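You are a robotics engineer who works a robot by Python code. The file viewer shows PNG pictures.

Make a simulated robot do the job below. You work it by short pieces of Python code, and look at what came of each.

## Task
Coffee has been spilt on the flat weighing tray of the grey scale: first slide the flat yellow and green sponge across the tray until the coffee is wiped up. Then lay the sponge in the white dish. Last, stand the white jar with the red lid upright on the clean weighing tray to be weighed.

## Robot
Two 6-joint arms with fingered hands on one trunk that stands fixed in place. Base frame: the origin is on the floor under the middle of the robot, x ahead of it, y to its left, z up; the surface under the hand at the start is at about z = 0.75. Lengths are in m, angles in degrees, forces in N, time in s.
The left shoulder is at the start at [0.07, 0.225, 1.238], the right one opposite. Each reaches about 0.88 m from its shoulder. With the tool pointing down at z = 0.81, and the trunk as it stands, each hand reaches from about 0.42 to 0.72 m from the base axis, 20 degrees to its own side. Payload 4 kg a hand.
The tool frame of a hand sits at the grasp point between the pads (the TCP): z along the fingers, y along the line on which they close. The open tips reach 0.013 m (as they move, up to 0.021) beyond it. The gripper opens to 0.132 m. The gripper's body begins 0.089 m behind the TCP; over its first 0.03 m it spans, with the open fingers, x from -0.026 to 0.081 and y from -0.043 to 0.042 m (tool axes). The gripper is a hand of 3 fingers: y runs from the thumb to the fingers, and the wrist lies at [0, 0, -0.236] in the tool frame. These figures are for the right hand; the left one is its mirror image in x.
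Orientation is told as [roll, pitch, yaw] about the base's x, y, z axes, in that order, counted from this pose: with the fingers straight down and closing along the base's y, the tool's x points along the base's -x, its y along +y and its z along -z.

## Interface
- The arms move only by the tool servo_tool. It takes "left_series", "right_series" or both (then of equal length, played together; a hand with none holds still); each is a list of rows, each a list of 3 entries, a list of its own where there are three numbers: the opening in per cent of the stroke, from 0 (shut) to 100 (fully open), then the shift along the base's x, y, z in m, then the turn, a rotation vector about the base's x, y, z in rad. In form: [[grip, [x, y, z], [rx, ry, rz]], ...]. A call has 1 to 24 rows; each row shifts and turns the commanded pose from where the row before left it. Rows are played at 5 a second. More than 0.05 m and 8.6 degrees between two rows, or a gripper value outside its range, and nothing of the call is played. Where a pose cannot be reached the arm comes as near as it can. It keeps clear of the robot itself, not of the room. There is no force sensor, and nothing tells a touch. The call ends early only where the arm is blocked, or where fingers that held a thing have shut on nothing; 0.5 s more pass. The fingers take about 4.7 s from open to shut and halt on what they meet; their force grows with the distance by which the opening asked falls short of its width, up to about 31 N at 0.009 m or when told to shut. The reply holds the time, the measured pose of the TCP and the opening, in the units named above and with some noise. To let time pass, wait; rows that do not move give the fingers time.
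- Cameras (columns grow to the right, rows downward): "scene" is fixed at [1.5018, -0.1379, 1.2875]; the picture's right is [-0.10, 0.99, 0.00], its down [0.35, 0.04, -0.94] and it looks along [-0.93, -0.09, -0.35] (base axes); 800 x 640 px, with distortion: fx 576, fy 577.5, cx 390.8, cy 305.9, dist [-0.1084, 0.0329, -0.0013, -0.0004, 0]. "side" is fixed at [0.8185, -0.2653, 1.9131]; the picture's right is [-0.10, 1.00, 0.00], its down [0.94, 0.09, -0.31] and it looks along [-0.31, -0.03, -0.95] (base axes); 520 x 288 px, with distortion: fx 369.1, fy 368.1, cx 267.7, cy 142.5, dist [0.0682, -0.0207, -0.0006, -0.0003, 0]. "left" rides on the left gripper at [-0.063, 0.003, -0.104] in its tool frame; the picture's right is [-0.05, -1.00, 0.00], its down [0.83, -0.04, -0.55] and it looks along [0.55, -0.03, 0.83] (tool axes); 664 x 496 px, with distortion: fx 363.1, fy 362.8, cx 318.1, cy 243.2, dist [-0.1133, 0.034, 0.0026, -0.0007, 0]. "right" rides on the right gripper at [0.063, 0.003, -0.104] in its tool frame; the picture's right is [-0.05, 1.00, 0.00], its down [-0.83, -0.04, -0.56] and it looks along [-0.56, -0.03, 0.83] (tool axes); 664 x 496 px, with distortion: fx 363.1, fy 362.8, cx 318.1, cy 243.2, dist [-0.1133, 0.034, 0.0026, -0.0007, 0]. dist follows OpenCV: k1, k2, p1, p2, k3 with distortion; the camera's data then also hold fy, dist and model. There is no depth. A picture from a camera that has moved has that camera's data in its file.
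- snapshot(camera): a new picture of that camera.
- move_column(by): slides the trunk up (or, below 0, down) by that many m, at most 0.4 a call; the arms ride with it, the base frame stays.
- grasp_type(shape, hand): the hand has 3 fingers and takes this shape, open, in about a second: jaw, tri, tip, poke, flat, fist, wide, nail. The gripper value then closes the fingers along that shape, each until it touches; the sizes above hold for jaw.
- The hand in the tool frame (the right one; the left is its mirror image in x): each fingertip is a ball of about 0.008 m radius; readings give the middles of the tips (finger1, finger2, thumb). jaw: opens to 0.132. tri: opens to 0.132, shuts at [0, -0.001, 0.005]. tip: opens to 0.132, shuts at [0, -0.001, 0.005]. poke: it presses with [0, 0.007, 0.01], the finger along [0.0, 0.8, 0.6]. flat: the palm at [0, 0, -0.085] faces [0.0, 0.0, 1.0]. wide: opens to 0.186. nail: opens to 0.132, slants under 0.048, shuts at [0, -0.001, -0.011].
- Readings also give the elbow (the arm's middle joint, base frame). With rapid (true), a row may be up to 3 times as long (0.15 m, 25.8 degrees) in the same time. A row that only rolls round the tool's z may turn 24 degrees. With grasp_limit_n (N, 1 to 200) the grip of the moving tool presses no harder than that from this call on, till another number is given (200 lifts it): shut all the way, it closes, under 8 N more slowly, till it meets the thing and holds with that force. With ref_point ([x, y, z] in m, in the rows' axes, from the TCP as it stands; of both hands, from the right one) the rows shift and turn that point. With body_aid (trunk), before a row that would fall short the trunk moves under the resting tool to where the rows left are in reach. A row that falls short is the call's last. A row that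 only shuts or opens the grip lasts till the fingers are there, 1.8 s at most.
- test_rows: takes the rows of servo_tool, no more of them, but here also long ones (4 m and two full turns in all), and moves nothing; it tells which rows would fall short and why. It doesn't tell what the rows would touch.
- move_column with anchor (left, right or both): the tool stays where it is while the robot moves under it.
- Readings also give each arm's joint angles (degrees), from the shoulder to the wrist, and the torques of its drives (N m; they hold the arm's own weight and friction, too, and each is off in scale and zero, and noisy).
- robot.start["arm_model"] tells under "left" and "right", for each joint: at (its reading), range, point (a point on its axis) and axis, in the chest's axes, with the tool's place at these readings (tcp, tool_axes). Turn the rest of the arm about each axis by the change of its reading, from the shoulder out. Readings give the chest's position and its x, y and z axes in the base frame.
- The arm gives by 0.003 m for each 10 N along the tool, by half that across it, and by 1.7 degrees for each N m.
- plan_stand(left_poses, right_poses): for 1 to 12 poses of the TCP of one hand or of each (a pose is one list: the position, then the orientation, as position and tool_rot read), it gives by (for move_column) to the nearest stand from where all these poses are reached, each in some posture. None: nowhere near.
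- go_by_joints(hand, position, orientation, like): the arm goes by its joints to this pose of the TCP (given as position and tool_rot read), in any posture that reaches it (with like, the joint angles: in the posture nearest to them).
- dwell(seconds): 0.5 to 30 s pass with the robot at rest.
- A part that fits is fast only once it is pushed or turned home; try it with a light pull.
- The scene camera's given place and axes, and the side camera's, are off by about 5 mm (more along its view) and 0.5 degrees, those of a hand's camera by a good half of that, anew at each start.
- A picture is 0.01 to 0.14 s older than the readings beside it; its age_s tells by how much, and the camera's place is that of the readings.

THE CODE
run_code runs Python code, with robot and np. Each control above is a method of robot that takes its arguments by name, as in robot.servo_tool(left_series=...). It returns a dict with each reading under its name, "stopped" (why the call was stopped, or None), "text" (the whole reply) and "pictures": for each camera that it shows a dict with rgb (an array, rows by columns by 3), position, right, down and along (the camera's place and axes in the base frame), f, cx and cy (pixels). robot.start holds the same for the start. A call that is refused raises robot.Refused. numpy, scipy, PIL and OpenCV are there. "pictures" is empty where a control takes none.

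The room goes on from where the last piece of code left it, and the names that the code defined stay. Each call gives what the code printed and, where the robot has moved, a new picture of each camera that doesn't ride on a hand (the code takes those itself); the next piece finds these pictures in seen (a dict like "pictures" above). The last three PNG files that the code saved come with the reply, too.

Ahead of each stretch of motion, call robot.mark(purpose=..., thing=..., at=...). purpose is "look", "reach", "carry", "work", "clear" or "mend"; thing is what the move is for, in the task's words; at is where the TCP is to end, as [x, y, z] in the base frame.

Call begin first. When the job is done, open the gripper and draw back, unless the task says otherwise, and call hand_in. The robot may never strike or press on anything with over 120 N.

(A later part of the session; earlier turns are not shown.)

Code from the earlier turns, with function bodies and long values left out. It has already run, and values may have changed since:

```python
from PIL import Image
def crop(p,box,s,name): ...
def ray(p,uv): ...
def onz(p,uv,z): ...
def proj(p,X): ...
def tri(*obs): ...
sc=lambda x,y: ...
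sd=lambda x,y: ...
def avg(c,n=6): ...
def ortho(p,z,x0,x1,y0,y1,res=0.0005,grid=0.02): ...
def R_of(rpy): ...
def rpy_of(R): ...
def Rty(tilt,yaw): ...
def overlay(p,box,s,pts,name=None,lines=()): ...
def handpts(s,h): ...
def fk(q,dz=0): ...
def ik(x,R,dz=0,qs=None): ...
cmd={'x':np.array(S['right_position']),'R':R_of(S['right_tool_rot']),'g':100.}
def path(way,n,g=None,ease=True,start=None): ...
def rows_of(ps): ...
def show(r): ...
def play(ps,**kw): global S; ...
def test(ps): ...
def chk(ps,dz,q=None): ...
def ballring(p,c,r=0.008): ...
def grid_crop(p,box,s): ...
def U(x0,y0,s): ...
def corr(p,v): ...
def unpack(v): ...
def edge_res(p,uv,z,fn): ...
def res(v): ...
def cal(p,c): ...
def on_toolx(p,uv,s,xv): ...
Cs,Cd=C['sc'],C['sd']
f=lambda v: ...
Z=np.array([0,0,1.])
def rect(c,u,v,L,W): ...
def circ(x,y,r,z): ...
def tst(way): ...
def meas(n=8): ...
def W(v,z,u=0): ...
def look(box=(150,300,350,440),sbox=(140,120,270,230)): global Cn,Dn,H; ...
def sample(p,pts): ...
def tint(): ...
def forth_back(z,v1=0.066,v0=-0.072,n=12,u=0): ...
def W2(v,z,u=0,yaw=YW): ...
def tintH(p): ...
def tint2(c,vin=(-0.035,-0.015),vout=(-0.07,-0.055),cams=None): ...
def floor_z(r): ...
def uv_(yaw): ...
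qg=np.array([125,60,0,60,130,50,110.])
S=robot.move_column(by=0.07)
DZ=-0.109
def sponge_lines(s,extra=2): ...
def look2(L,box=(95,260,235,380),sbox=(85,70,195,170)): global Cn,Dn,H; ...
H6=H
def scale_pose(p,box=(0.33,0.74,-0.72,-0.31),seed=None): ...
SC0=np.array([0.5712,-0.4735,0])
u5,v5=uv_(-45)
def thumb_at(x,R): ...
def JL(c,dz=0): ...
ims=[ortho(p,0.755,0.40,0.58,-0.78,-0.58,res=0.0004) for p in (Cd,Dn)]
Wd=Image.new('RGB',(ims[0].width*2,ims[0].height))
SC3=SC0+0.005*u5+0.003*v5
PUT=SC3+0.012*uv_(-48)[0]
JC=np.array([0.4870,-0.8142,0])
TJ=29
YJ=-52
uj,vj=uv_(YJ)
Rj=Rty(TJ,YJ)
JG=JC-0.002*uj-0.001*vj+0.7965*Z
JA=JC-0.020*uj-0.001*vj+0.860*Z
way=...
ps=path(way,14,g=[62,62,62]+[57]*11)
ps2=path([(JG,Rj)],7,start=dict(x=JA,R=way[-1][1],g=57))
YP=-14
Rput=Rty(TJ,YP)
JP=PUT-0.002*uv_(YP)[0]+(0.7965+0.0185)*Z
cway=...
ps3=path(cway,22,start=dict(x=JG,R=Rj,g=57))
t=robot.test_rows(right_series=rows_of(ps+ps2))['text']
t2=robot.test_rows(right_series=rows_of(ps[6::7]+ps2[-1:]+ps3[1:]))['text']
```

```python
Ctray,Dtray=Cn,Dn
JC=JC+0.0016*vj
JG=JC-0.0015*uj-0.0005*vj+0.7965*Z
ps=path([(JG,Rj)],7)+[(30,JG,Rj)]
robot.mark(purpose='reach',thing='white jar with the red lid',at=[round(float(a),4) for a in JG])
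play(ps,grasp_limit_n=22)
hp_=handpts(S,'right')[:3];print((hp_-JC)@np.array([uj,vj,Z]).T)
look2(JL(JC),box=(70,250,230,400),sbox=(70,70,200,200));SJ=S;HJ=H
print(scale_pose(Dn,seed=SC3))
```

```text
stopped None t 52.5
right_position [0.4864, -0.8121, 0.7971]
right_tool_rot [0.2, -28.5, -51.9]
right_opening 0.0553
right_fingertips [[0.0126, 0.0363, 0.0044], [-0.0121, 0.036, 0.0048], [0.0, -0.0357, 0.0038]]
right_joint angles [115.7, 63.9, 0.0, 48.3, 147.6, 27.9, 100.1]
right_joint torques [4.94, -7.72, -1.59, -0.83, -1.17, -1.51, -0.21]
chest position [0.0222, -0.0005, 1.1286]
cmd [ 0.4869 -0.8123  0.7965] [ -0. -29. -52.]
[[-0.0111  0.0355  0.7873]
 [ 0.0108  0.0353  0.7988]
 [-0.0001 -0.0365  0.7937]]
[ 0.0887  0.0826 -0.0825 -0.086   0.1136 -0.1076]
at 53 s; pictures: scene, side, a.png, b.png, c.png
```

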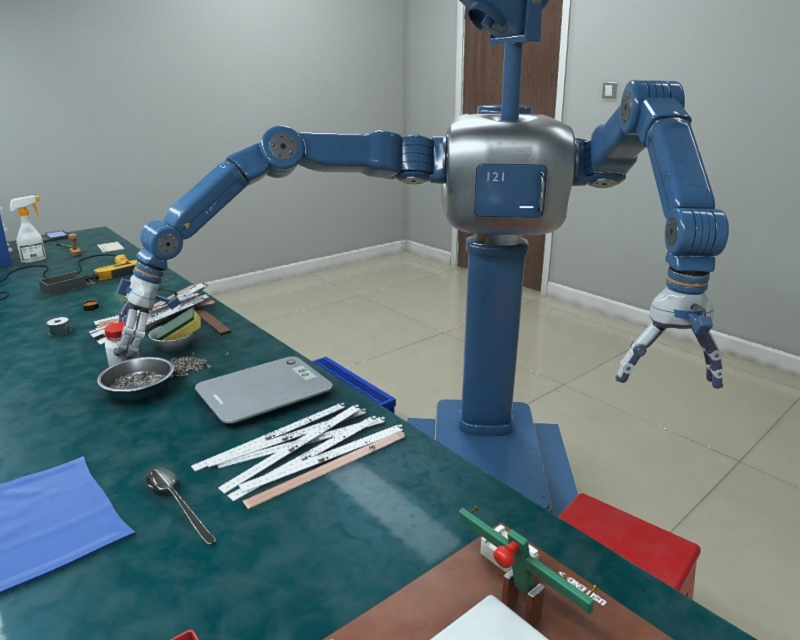

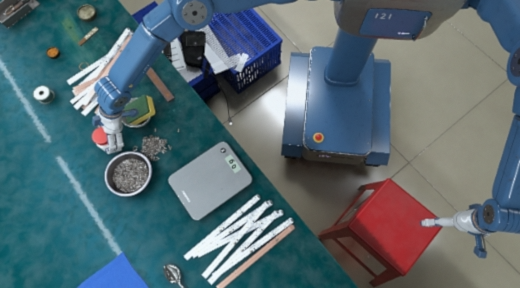

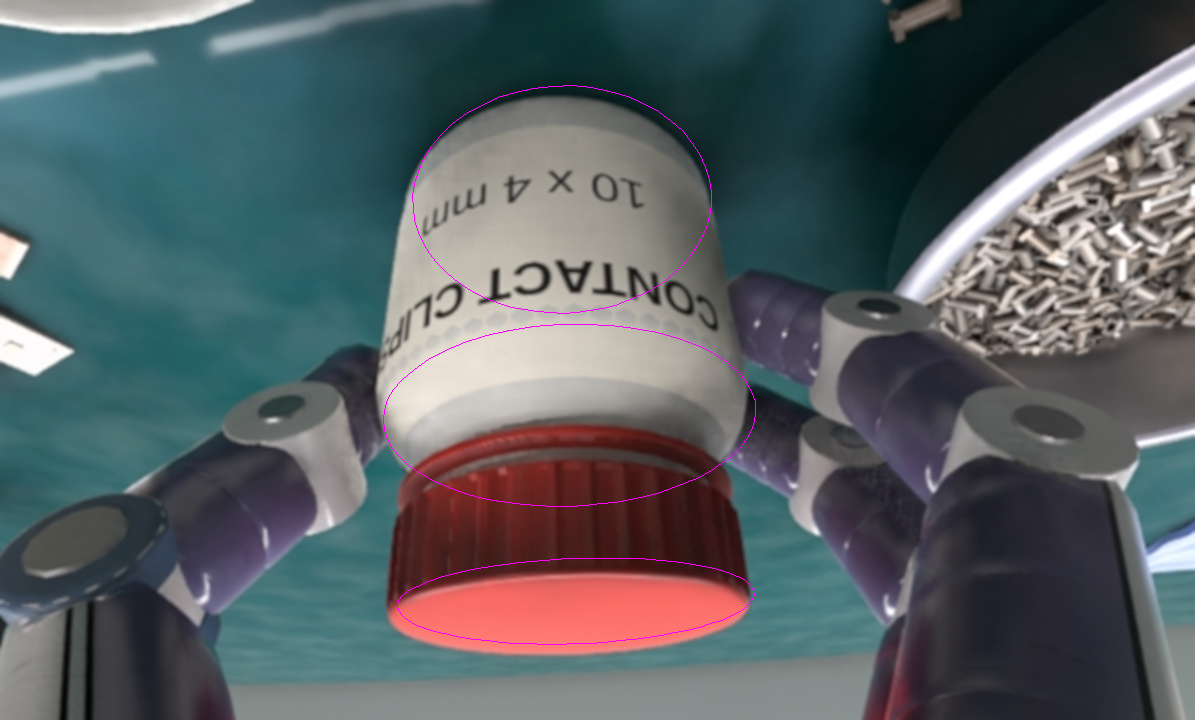

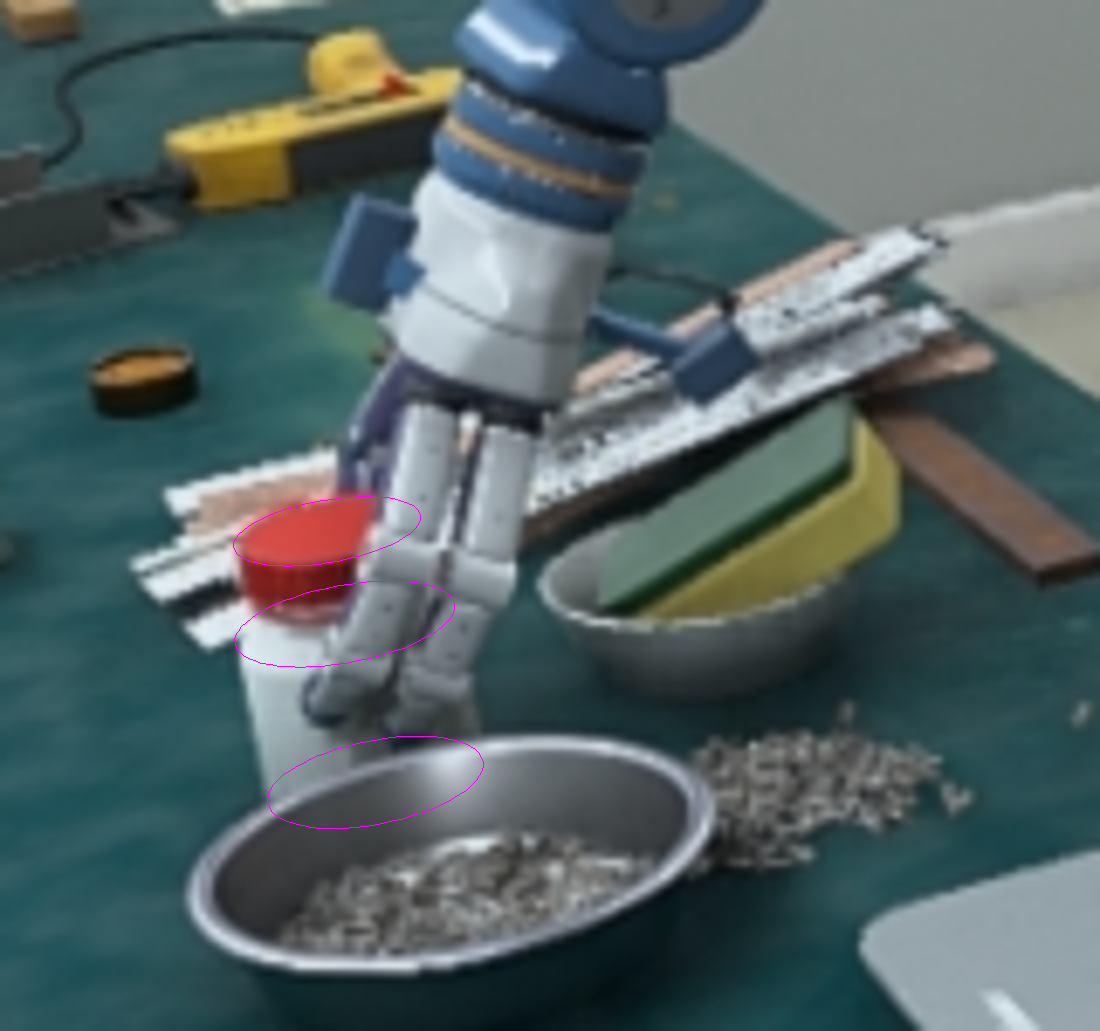

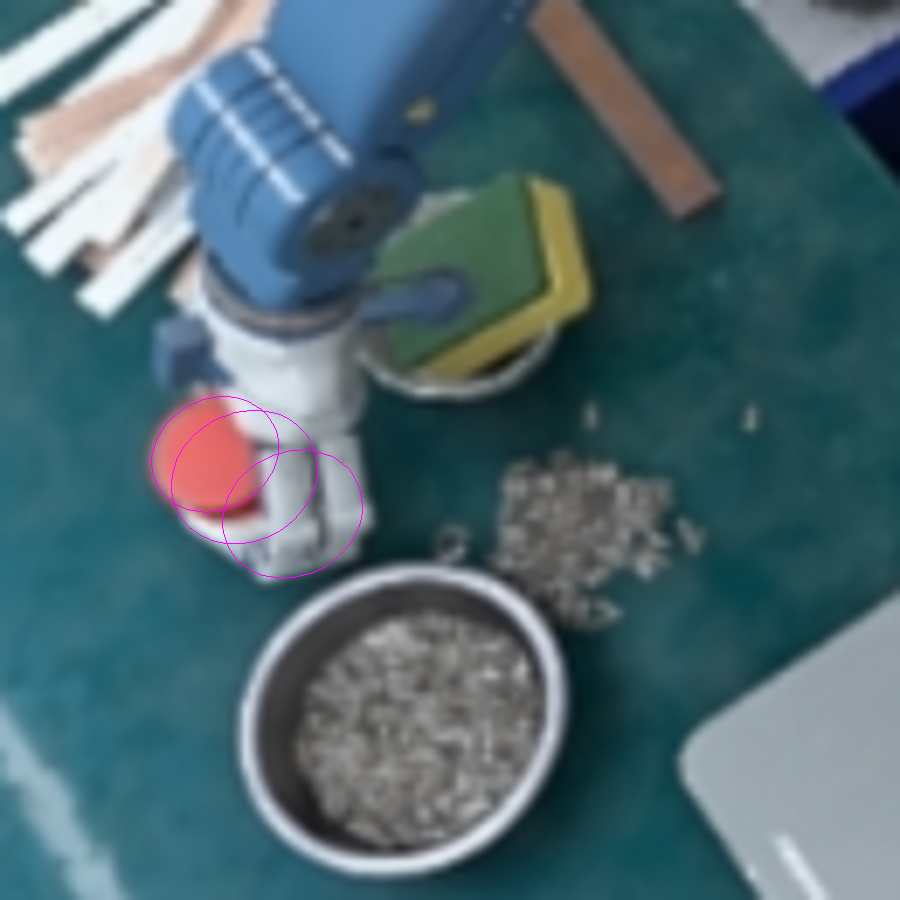

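```python
SC3=SC3+0.002*u5
PUT=SC3+0.017*uv_(-48)[0]
Rput=Rty(28.6,YP);JP=PUT-0.002*uv_(YP)[0]+0.8165*Z
cway=[(JG+[0,0.001,0.042],Rj),([0.500,-0.778,0.858],Rty(TJ,-49)),([0.550,-0.650,0.858],Rty(28.8,-36)),(JP+[-0.004,-0.020,0.030],Rty(28.6,-16)),(JP+0.006*Z,Rput)]
ps=path(cway,21)+[(30,JP+0.003*Z,Rput),(30,JP+0.001*Z,Rput),(30,JP,Rput)]
t=robot.test_rows(right_series=rows_of(ps))['text'];print(t,PUT)
if t.startswith('every row'):
    robot.mark(purpose='carry',thing='white jar with the red lid',at=[round(float(a),4) for a in JP])
    play(ps)
    look2(JL(PUT,0.0185),box=(170,290,350,440),sbox=(140,110,270,230))
```

```text
every row is in reach
right fingertips at the last pose, as now bent (base frame): [[0.588, -0.452, 0.806], [0.609, -0.457, 0.818], [0.581, -0.524, 0.813]] [ 0.5896 -0.489   0.    ]
stopped None t 58.1
right_position [0.587, -0.4879, 0.8173]
right_tool_rot [0.2, -28.6, -14.4]
right_opening 0.055
right_fingertips [[0.0126, 0.0363, 0.0044], [-0.0121, 0.036, 0.0048], [0.0, -0.0357, 0.0038]]
right_joint angles [137.0, 50.4, 0.0, 98.4, 84.3, 18.2, 148.2]
right_joint torques [7.53, -7.95, -1.98, 0.93, -1.26, -1.35, -0.31]
chest position [0.0223, -0.0004, 1.1286]
cmd [ 0.5877 -0.4885  0.8165] [  0.  -28.6 -14. ]
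at 58 s; pictures: scene, side, a.png, b.png, c.png
```

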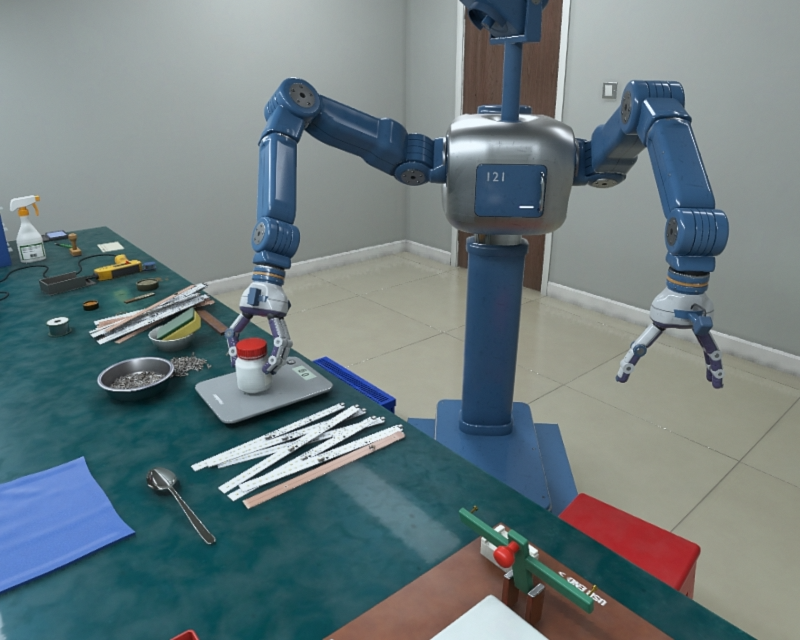

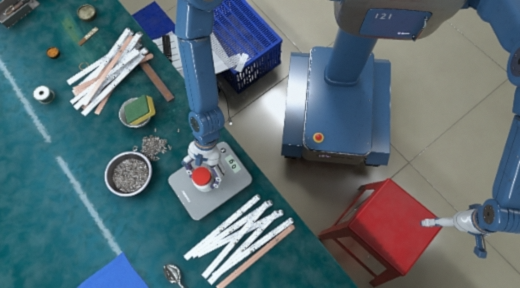

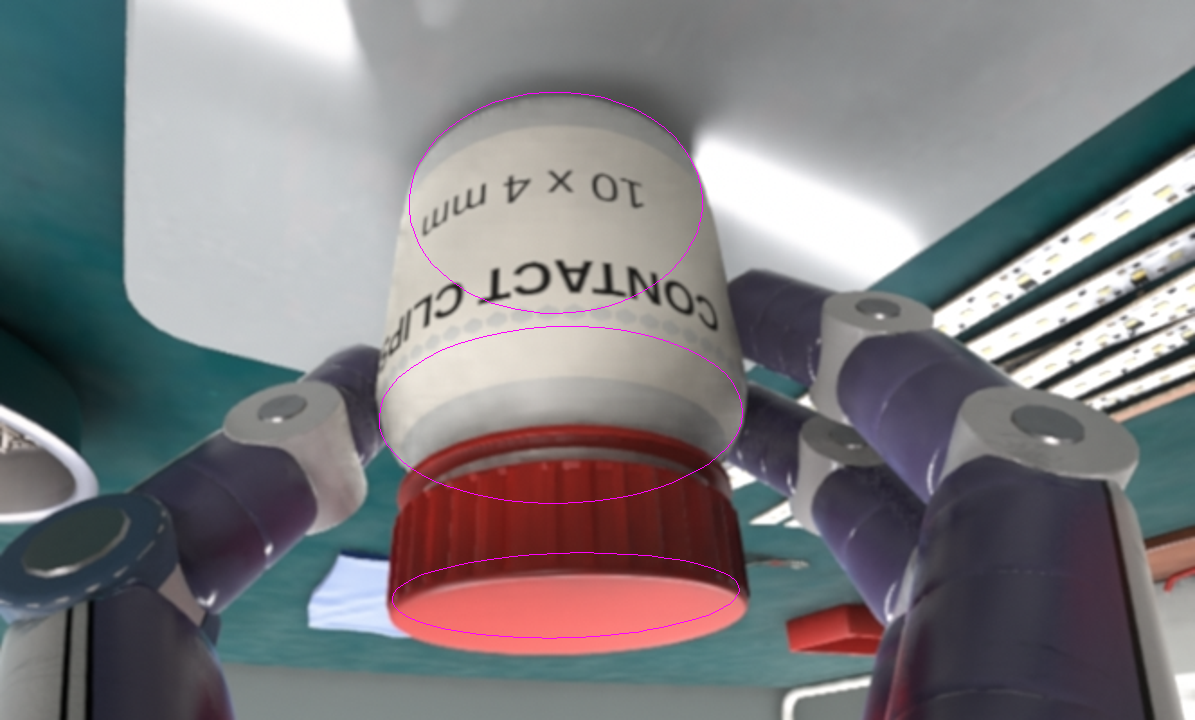

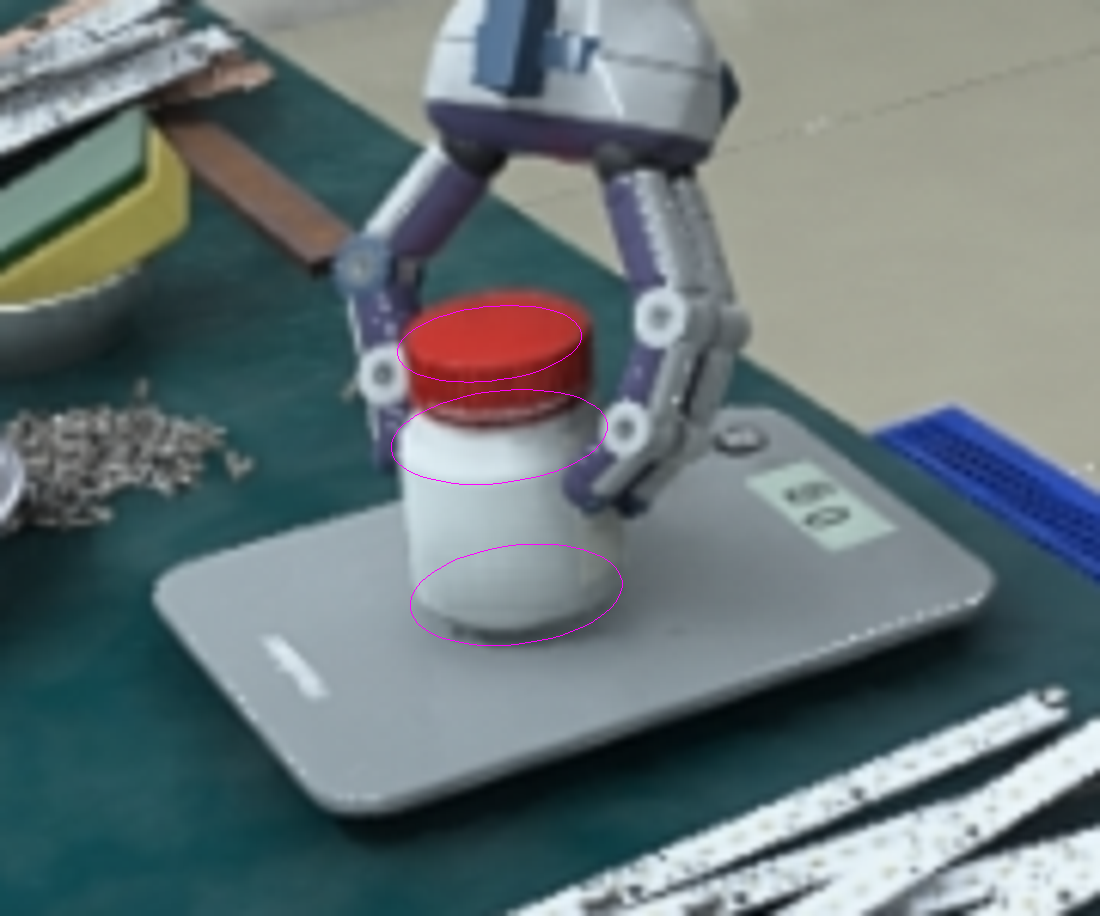

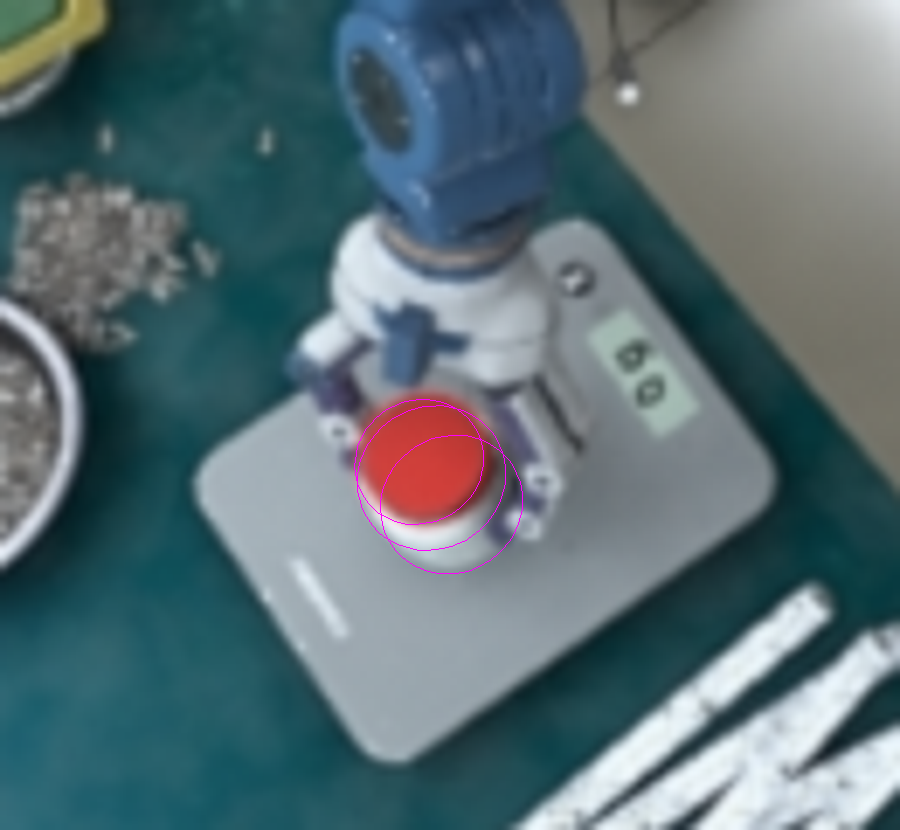

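```python
JP=JP-0.0024*Z
robot.mark(purpose='carry',thing='white jar with the red lid',at=[round(float(a),4) for a in JP])
play(path([(JP,Rput)],2))
look2([],box=(170,290,350,440),sbox=(140,110,270,230))
up,vp=uv_(YP)
END=JP-0.045*up+0.135*Z
psr=[(66,JP,Rput)]+path([(END,Rty(22,YP))],9,g=100)
chk(psr,DZ);test(psr)
```

```text
stopped None t 58.8
right_position [0.5876, -0.4888, 0.8145]
right_tool_rot [0.2, -28.6, -14.4]
right_opening 0.055
right_fingertips [[0.0126, 0.0363, 0.0044], [-0.0121, 0.036, 0.0048], [0.0, -0.0357, 0.0038]]
right_joint angles [136.6, 50.3, 0.0, 98.1, 84.2, 17.9, 148.3]
right_joint torques [8.69, -7.4, -1.46, 2.07, -1.6, -1.17, -0.06]
chest position [0.0224, -0.0005, 1.1286]
cmd [ 0.5877 -0.4885  0.8141] [  0.  -28.6 -14. ]
[ 0.5877 -0.4885  0.8141] [  0. -29. -14.] [136.  50.   0.  98.  84.  18. 149.] 0.0
[ 0.5855 -0.4879  0.8209] [ -0. -28. -14.] [138.  51.   0.  99.  85.  19. 146.] 0.0
[ 0.5814 -0.4869  0.8334] [ -0. -28. -14.] [141.  53.   0. 100.  88.  22. 142.] 0.0
[ 0.5759 -0.4855  0.8507] [  0. -27. -14.] [145.  54.   0. 101.  91.  26. 138.] 0.0
[ 0.5693 -0.4839  0.8709] [  0. -26. -14.] [150.  56.   0. 103.  94.  31. 134.] 0.0
[ 0.5624 -0.4822  0.8923] [  0. -25. -14.] [155.  58.   0. 104.  96.  37. 131.] 0.0
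[ 0.5559 -0.4805  0.9125] [ -0. -24. -14.] [160.  59.   0. 105.  98.  42. 129.] 0.0
[ 0.5503 -0.4792  0.9298] [  0. -23. -14.] [163.  60.   0. 105.  99.  45. 127.] 0.0
[ 0.5462 -0.4781  0.9423] [  0. -22. -14.] [165.  60.   0. 105. 101.  48. 126.] 0.0
[ 0.544  -0.4776  0.9491] [  0. -22. -14.] [167.  60.   0. 106. 101.  50. 126.] 0.0
max step 0.02248577373778212 1.0428918127846394
every row is in reach
right fingertips at the last pose, as now bent (base frame): [[0.543, -0.441, 0.94], [0.565, -0.446, 0.949], [0.536, -0.513, 0.945]]
at 59 s; pictures: scene, side, a.png, b.png, c.png
```

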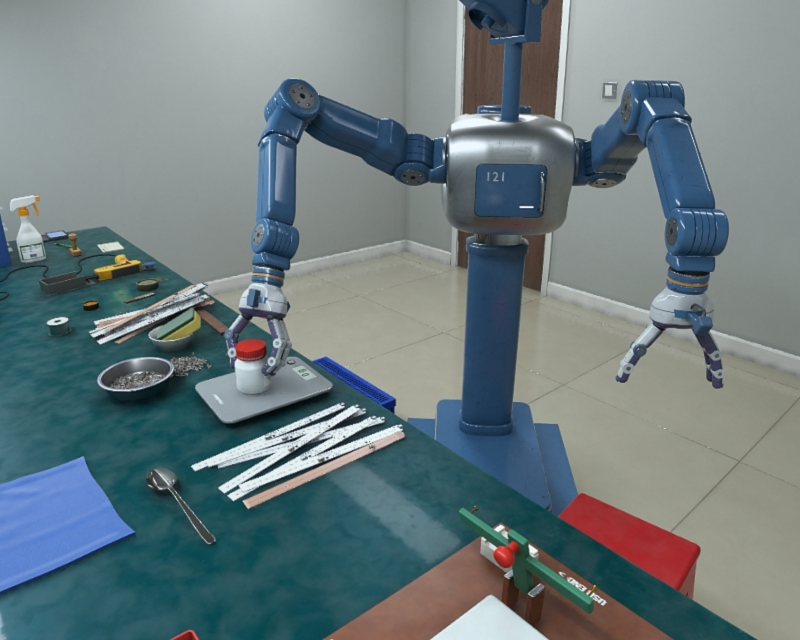

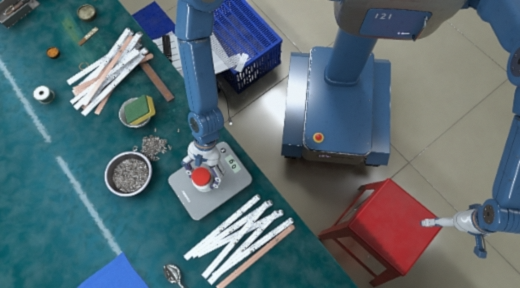

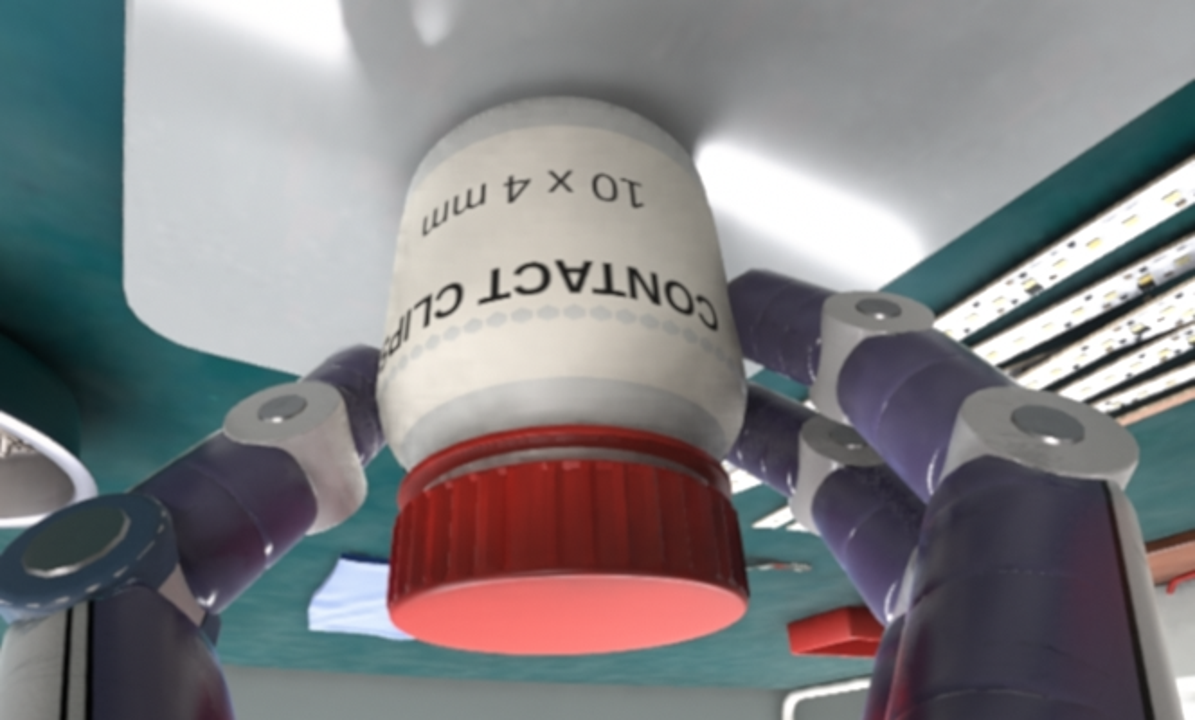

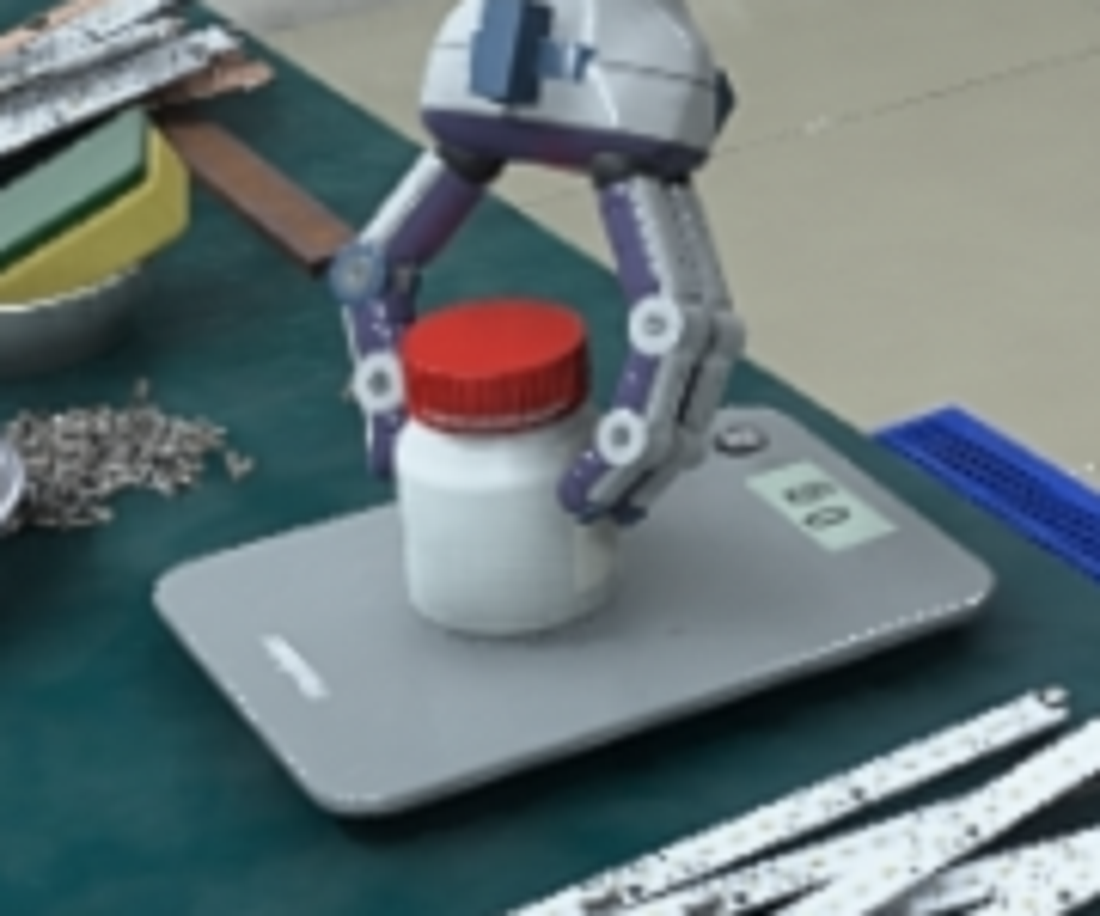

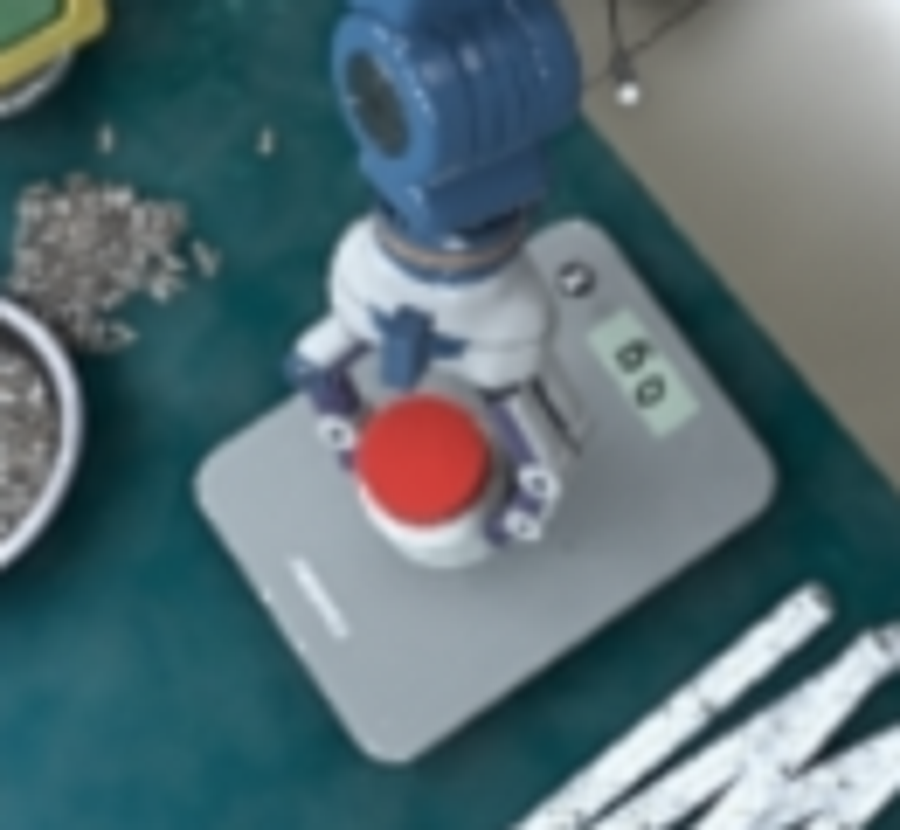

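```python
JP=JP-0.0013*Z
robot.mark(purpose='carry',thing='white jar with the red lid',at=[round(float(a),4) for a in JP])
play([(30,JP,Rput)])
Cn=cal(avg('scene',4),'scene');overlay(Cn,(170,290,350,440),6,[],'a.png');
```

```text
stopped None t 59.3
right_position [0.5877, -0.4894, 0.8132]
right_tool_rot [0.2, -28.6, -14.4]
right_opening 0.055
right_fingertips [[0.0126, 0.0363, 0.0044], [-0.0121, 0.036, 0.0048], [0.0, -0.0357, 0.0038]]
right_joint angles [136.3, 50.2, 0.0, 98.0, 84.0, 17.6, 148.6]
right_joint torques [7.27, -6.56, -1.71, 2.68, -1.41, -1.2, -0.35]
chest position [0.0221, -0.0004, 1.1287]
cmd [ 0.5877 -0.4885  0.8128] [  0.  -28.6 -14. ]
at 59 s; pictures: scene, side, a.png
```

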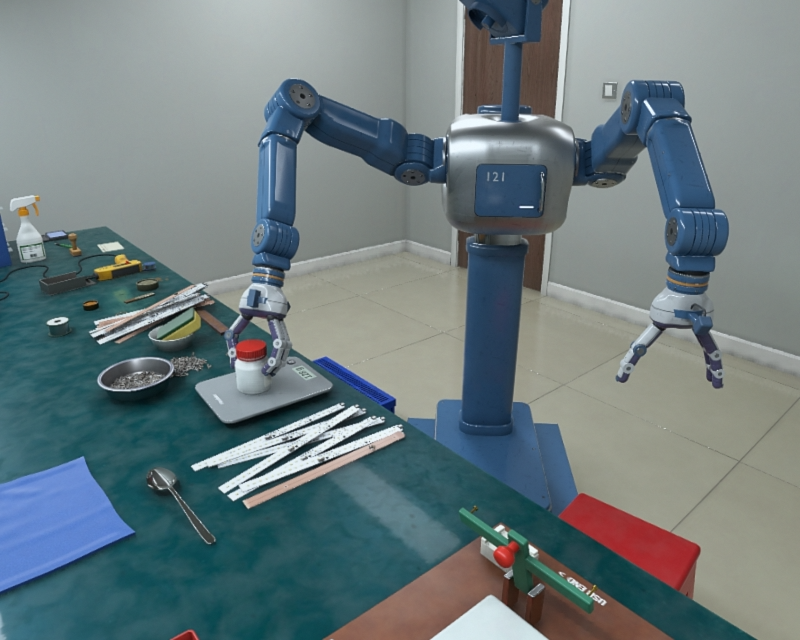

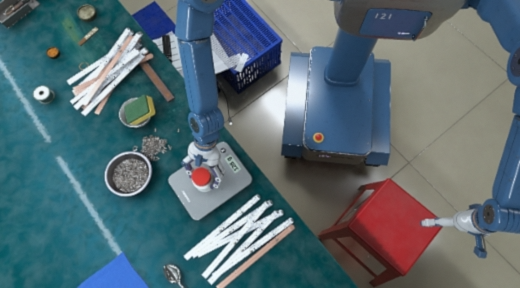

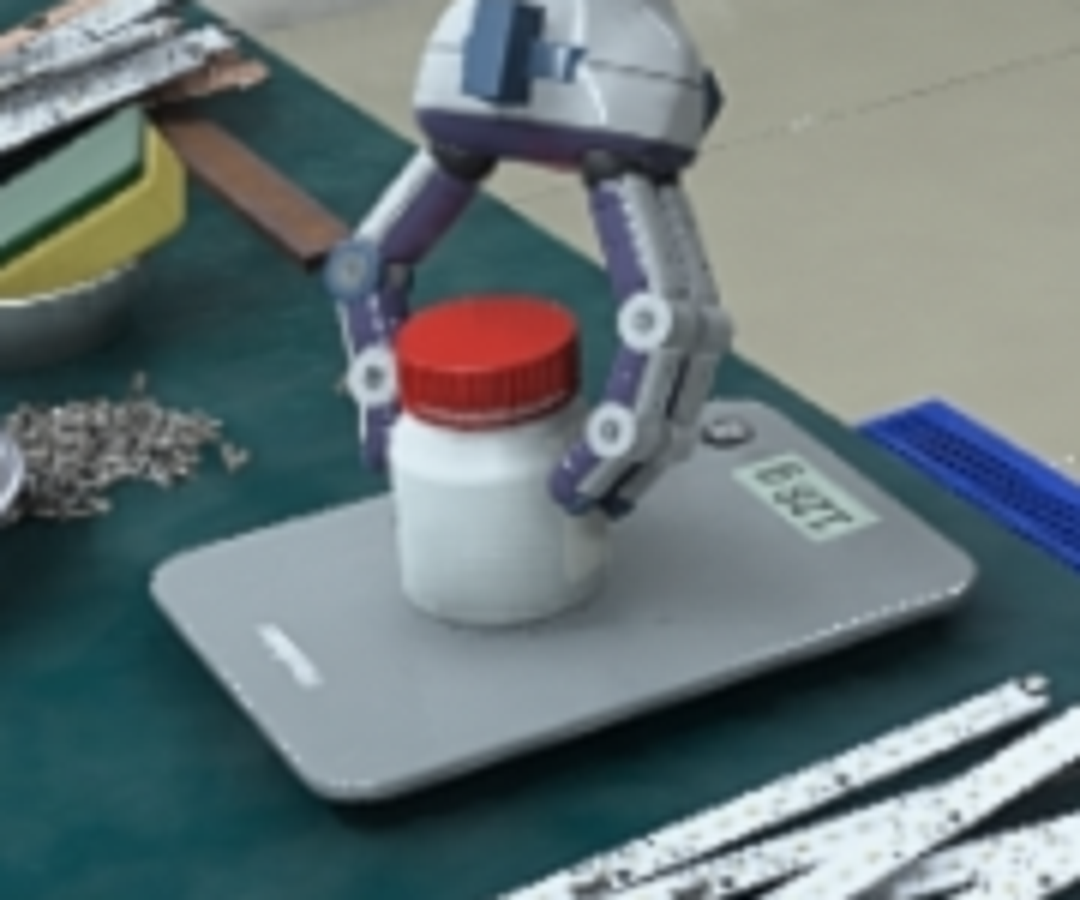

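```python
END=JP-0.045*up+0.012*vp+0.15*Z
psr=[(64,JP,Rput)]+path([(JP-0.018*up+0.06*Z,Rty(26,YP)),(END,Rty(20,YP))],10,g=100)
robot.mark(purpose='clear',thing='white jar with the red lid',at=[round(float(a),4) for a in END])
play(psr)
look2([],box=(80,270,360,450),sbox=(80,80,270,235))
print(scale_pose(Dn,seed=SC0))
```

```text
stopped None t 62.7
right_position [0.5474, -0.4668, 0.9632]
right_tool_rot [0.1, -20.0, -14.2]
right_opening 0.1322
right_fingertips [[0.0117, 0.0748, 0.0051], [-0.0123, 0.074, 0.0047], [-0.0003, -0.0764, 0.0036]]
right_joint angles [164.5, 53.4, 0.0, 103.9, 110.6, 48.1, 123.0]
right_joint torques [4.51, -10.01, -1.38, 0.49, -1.38, -1.17, -0.25]
chest position [0.022, -0.0003, 1.1286]
cmd [ 0.5469 -0.4659  0.9628] [  0. -20. -14.]
[ 0.0919  0.0858 -0.081  -0.083   0.1185 -0.1029]
at 63 s; pictures: scene, side, a.png, b.png, c.png
```

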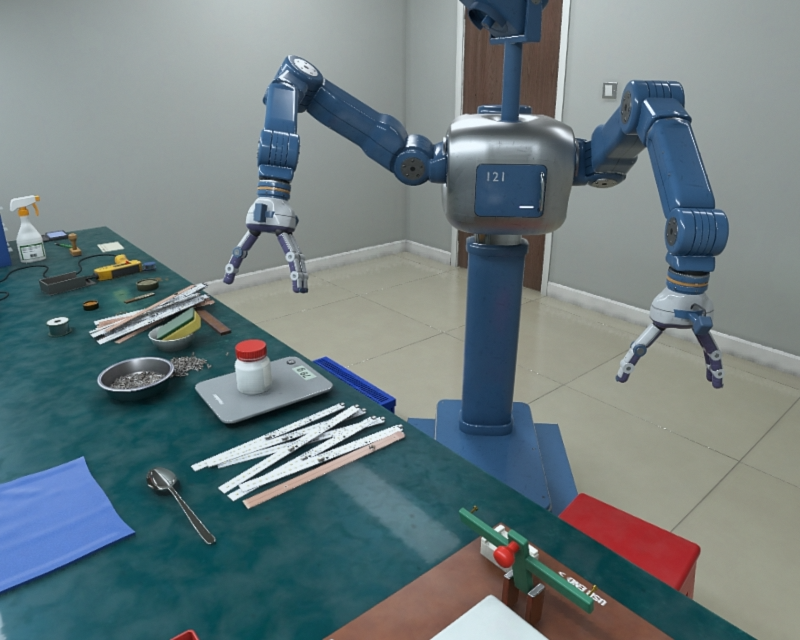

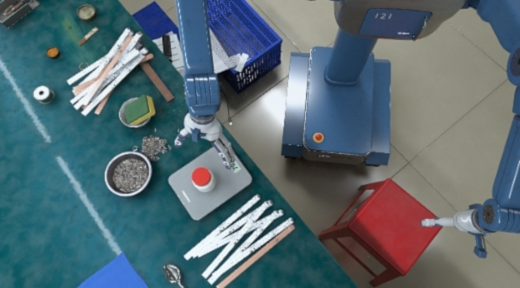

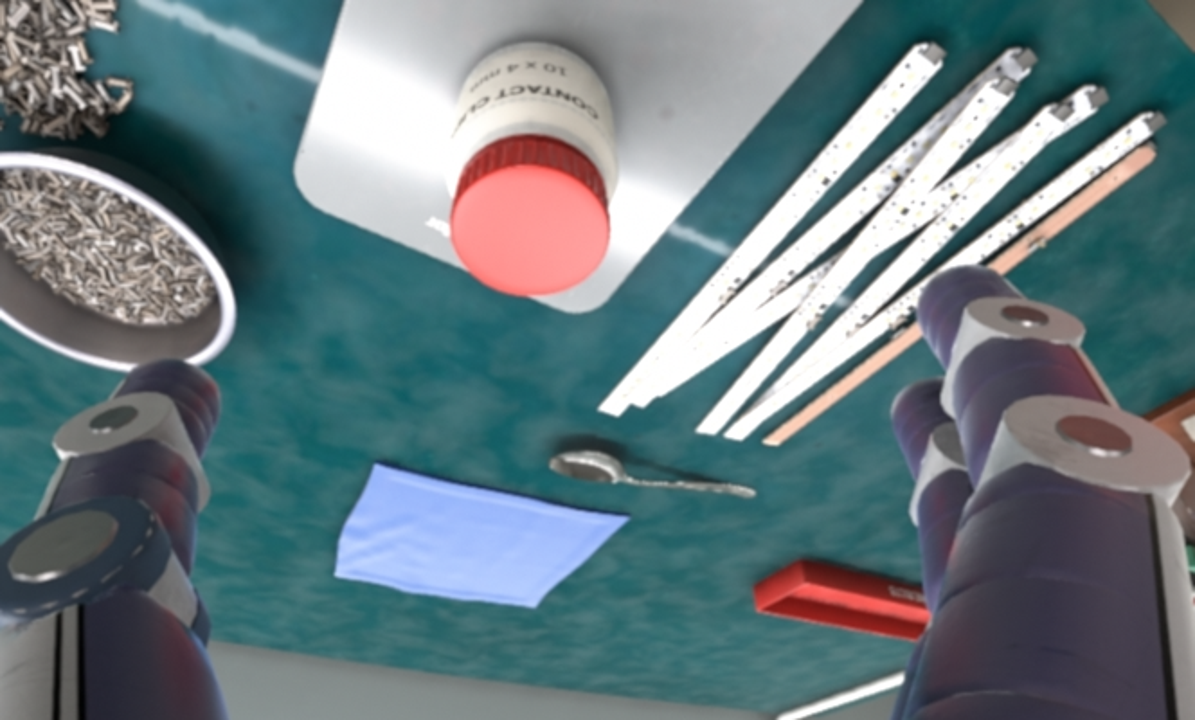

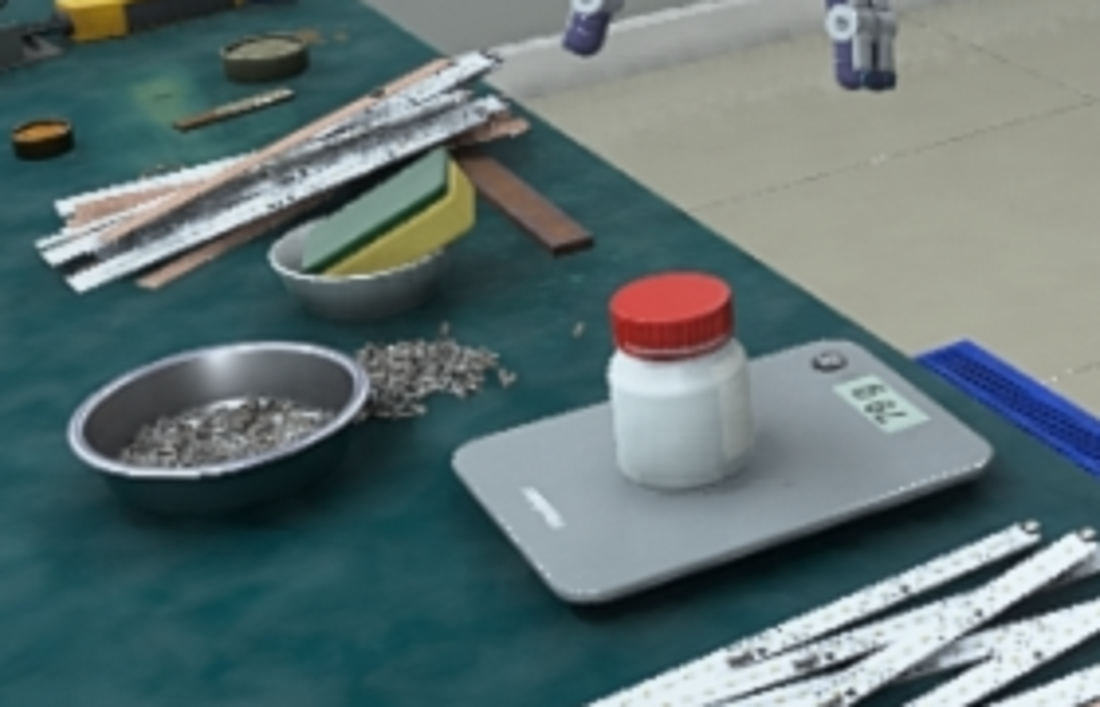

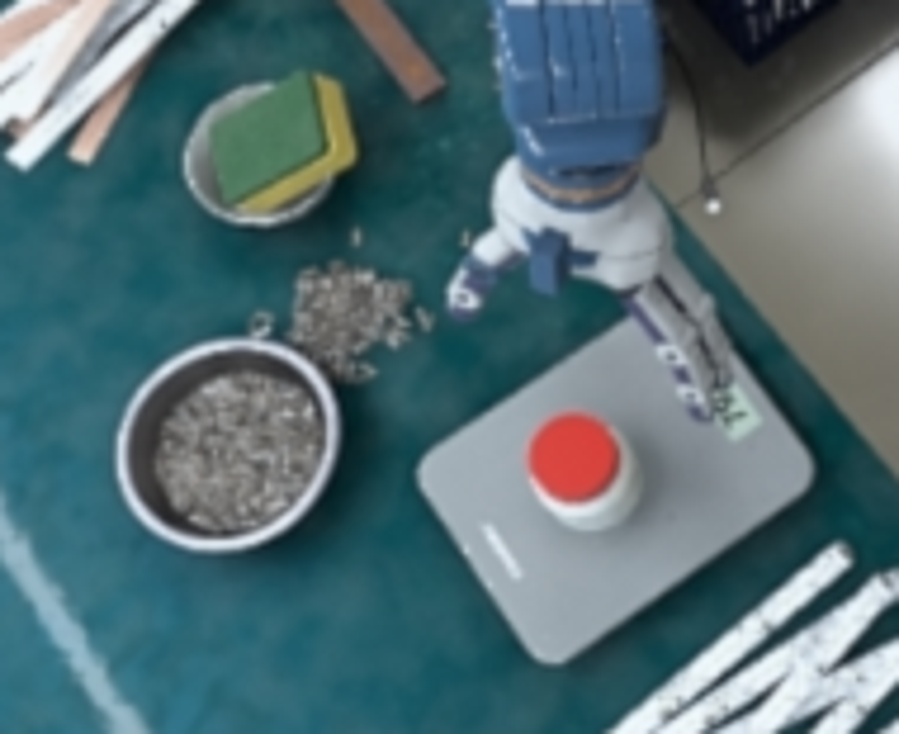

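Request:
hand_in()

```text
Handed in.
```

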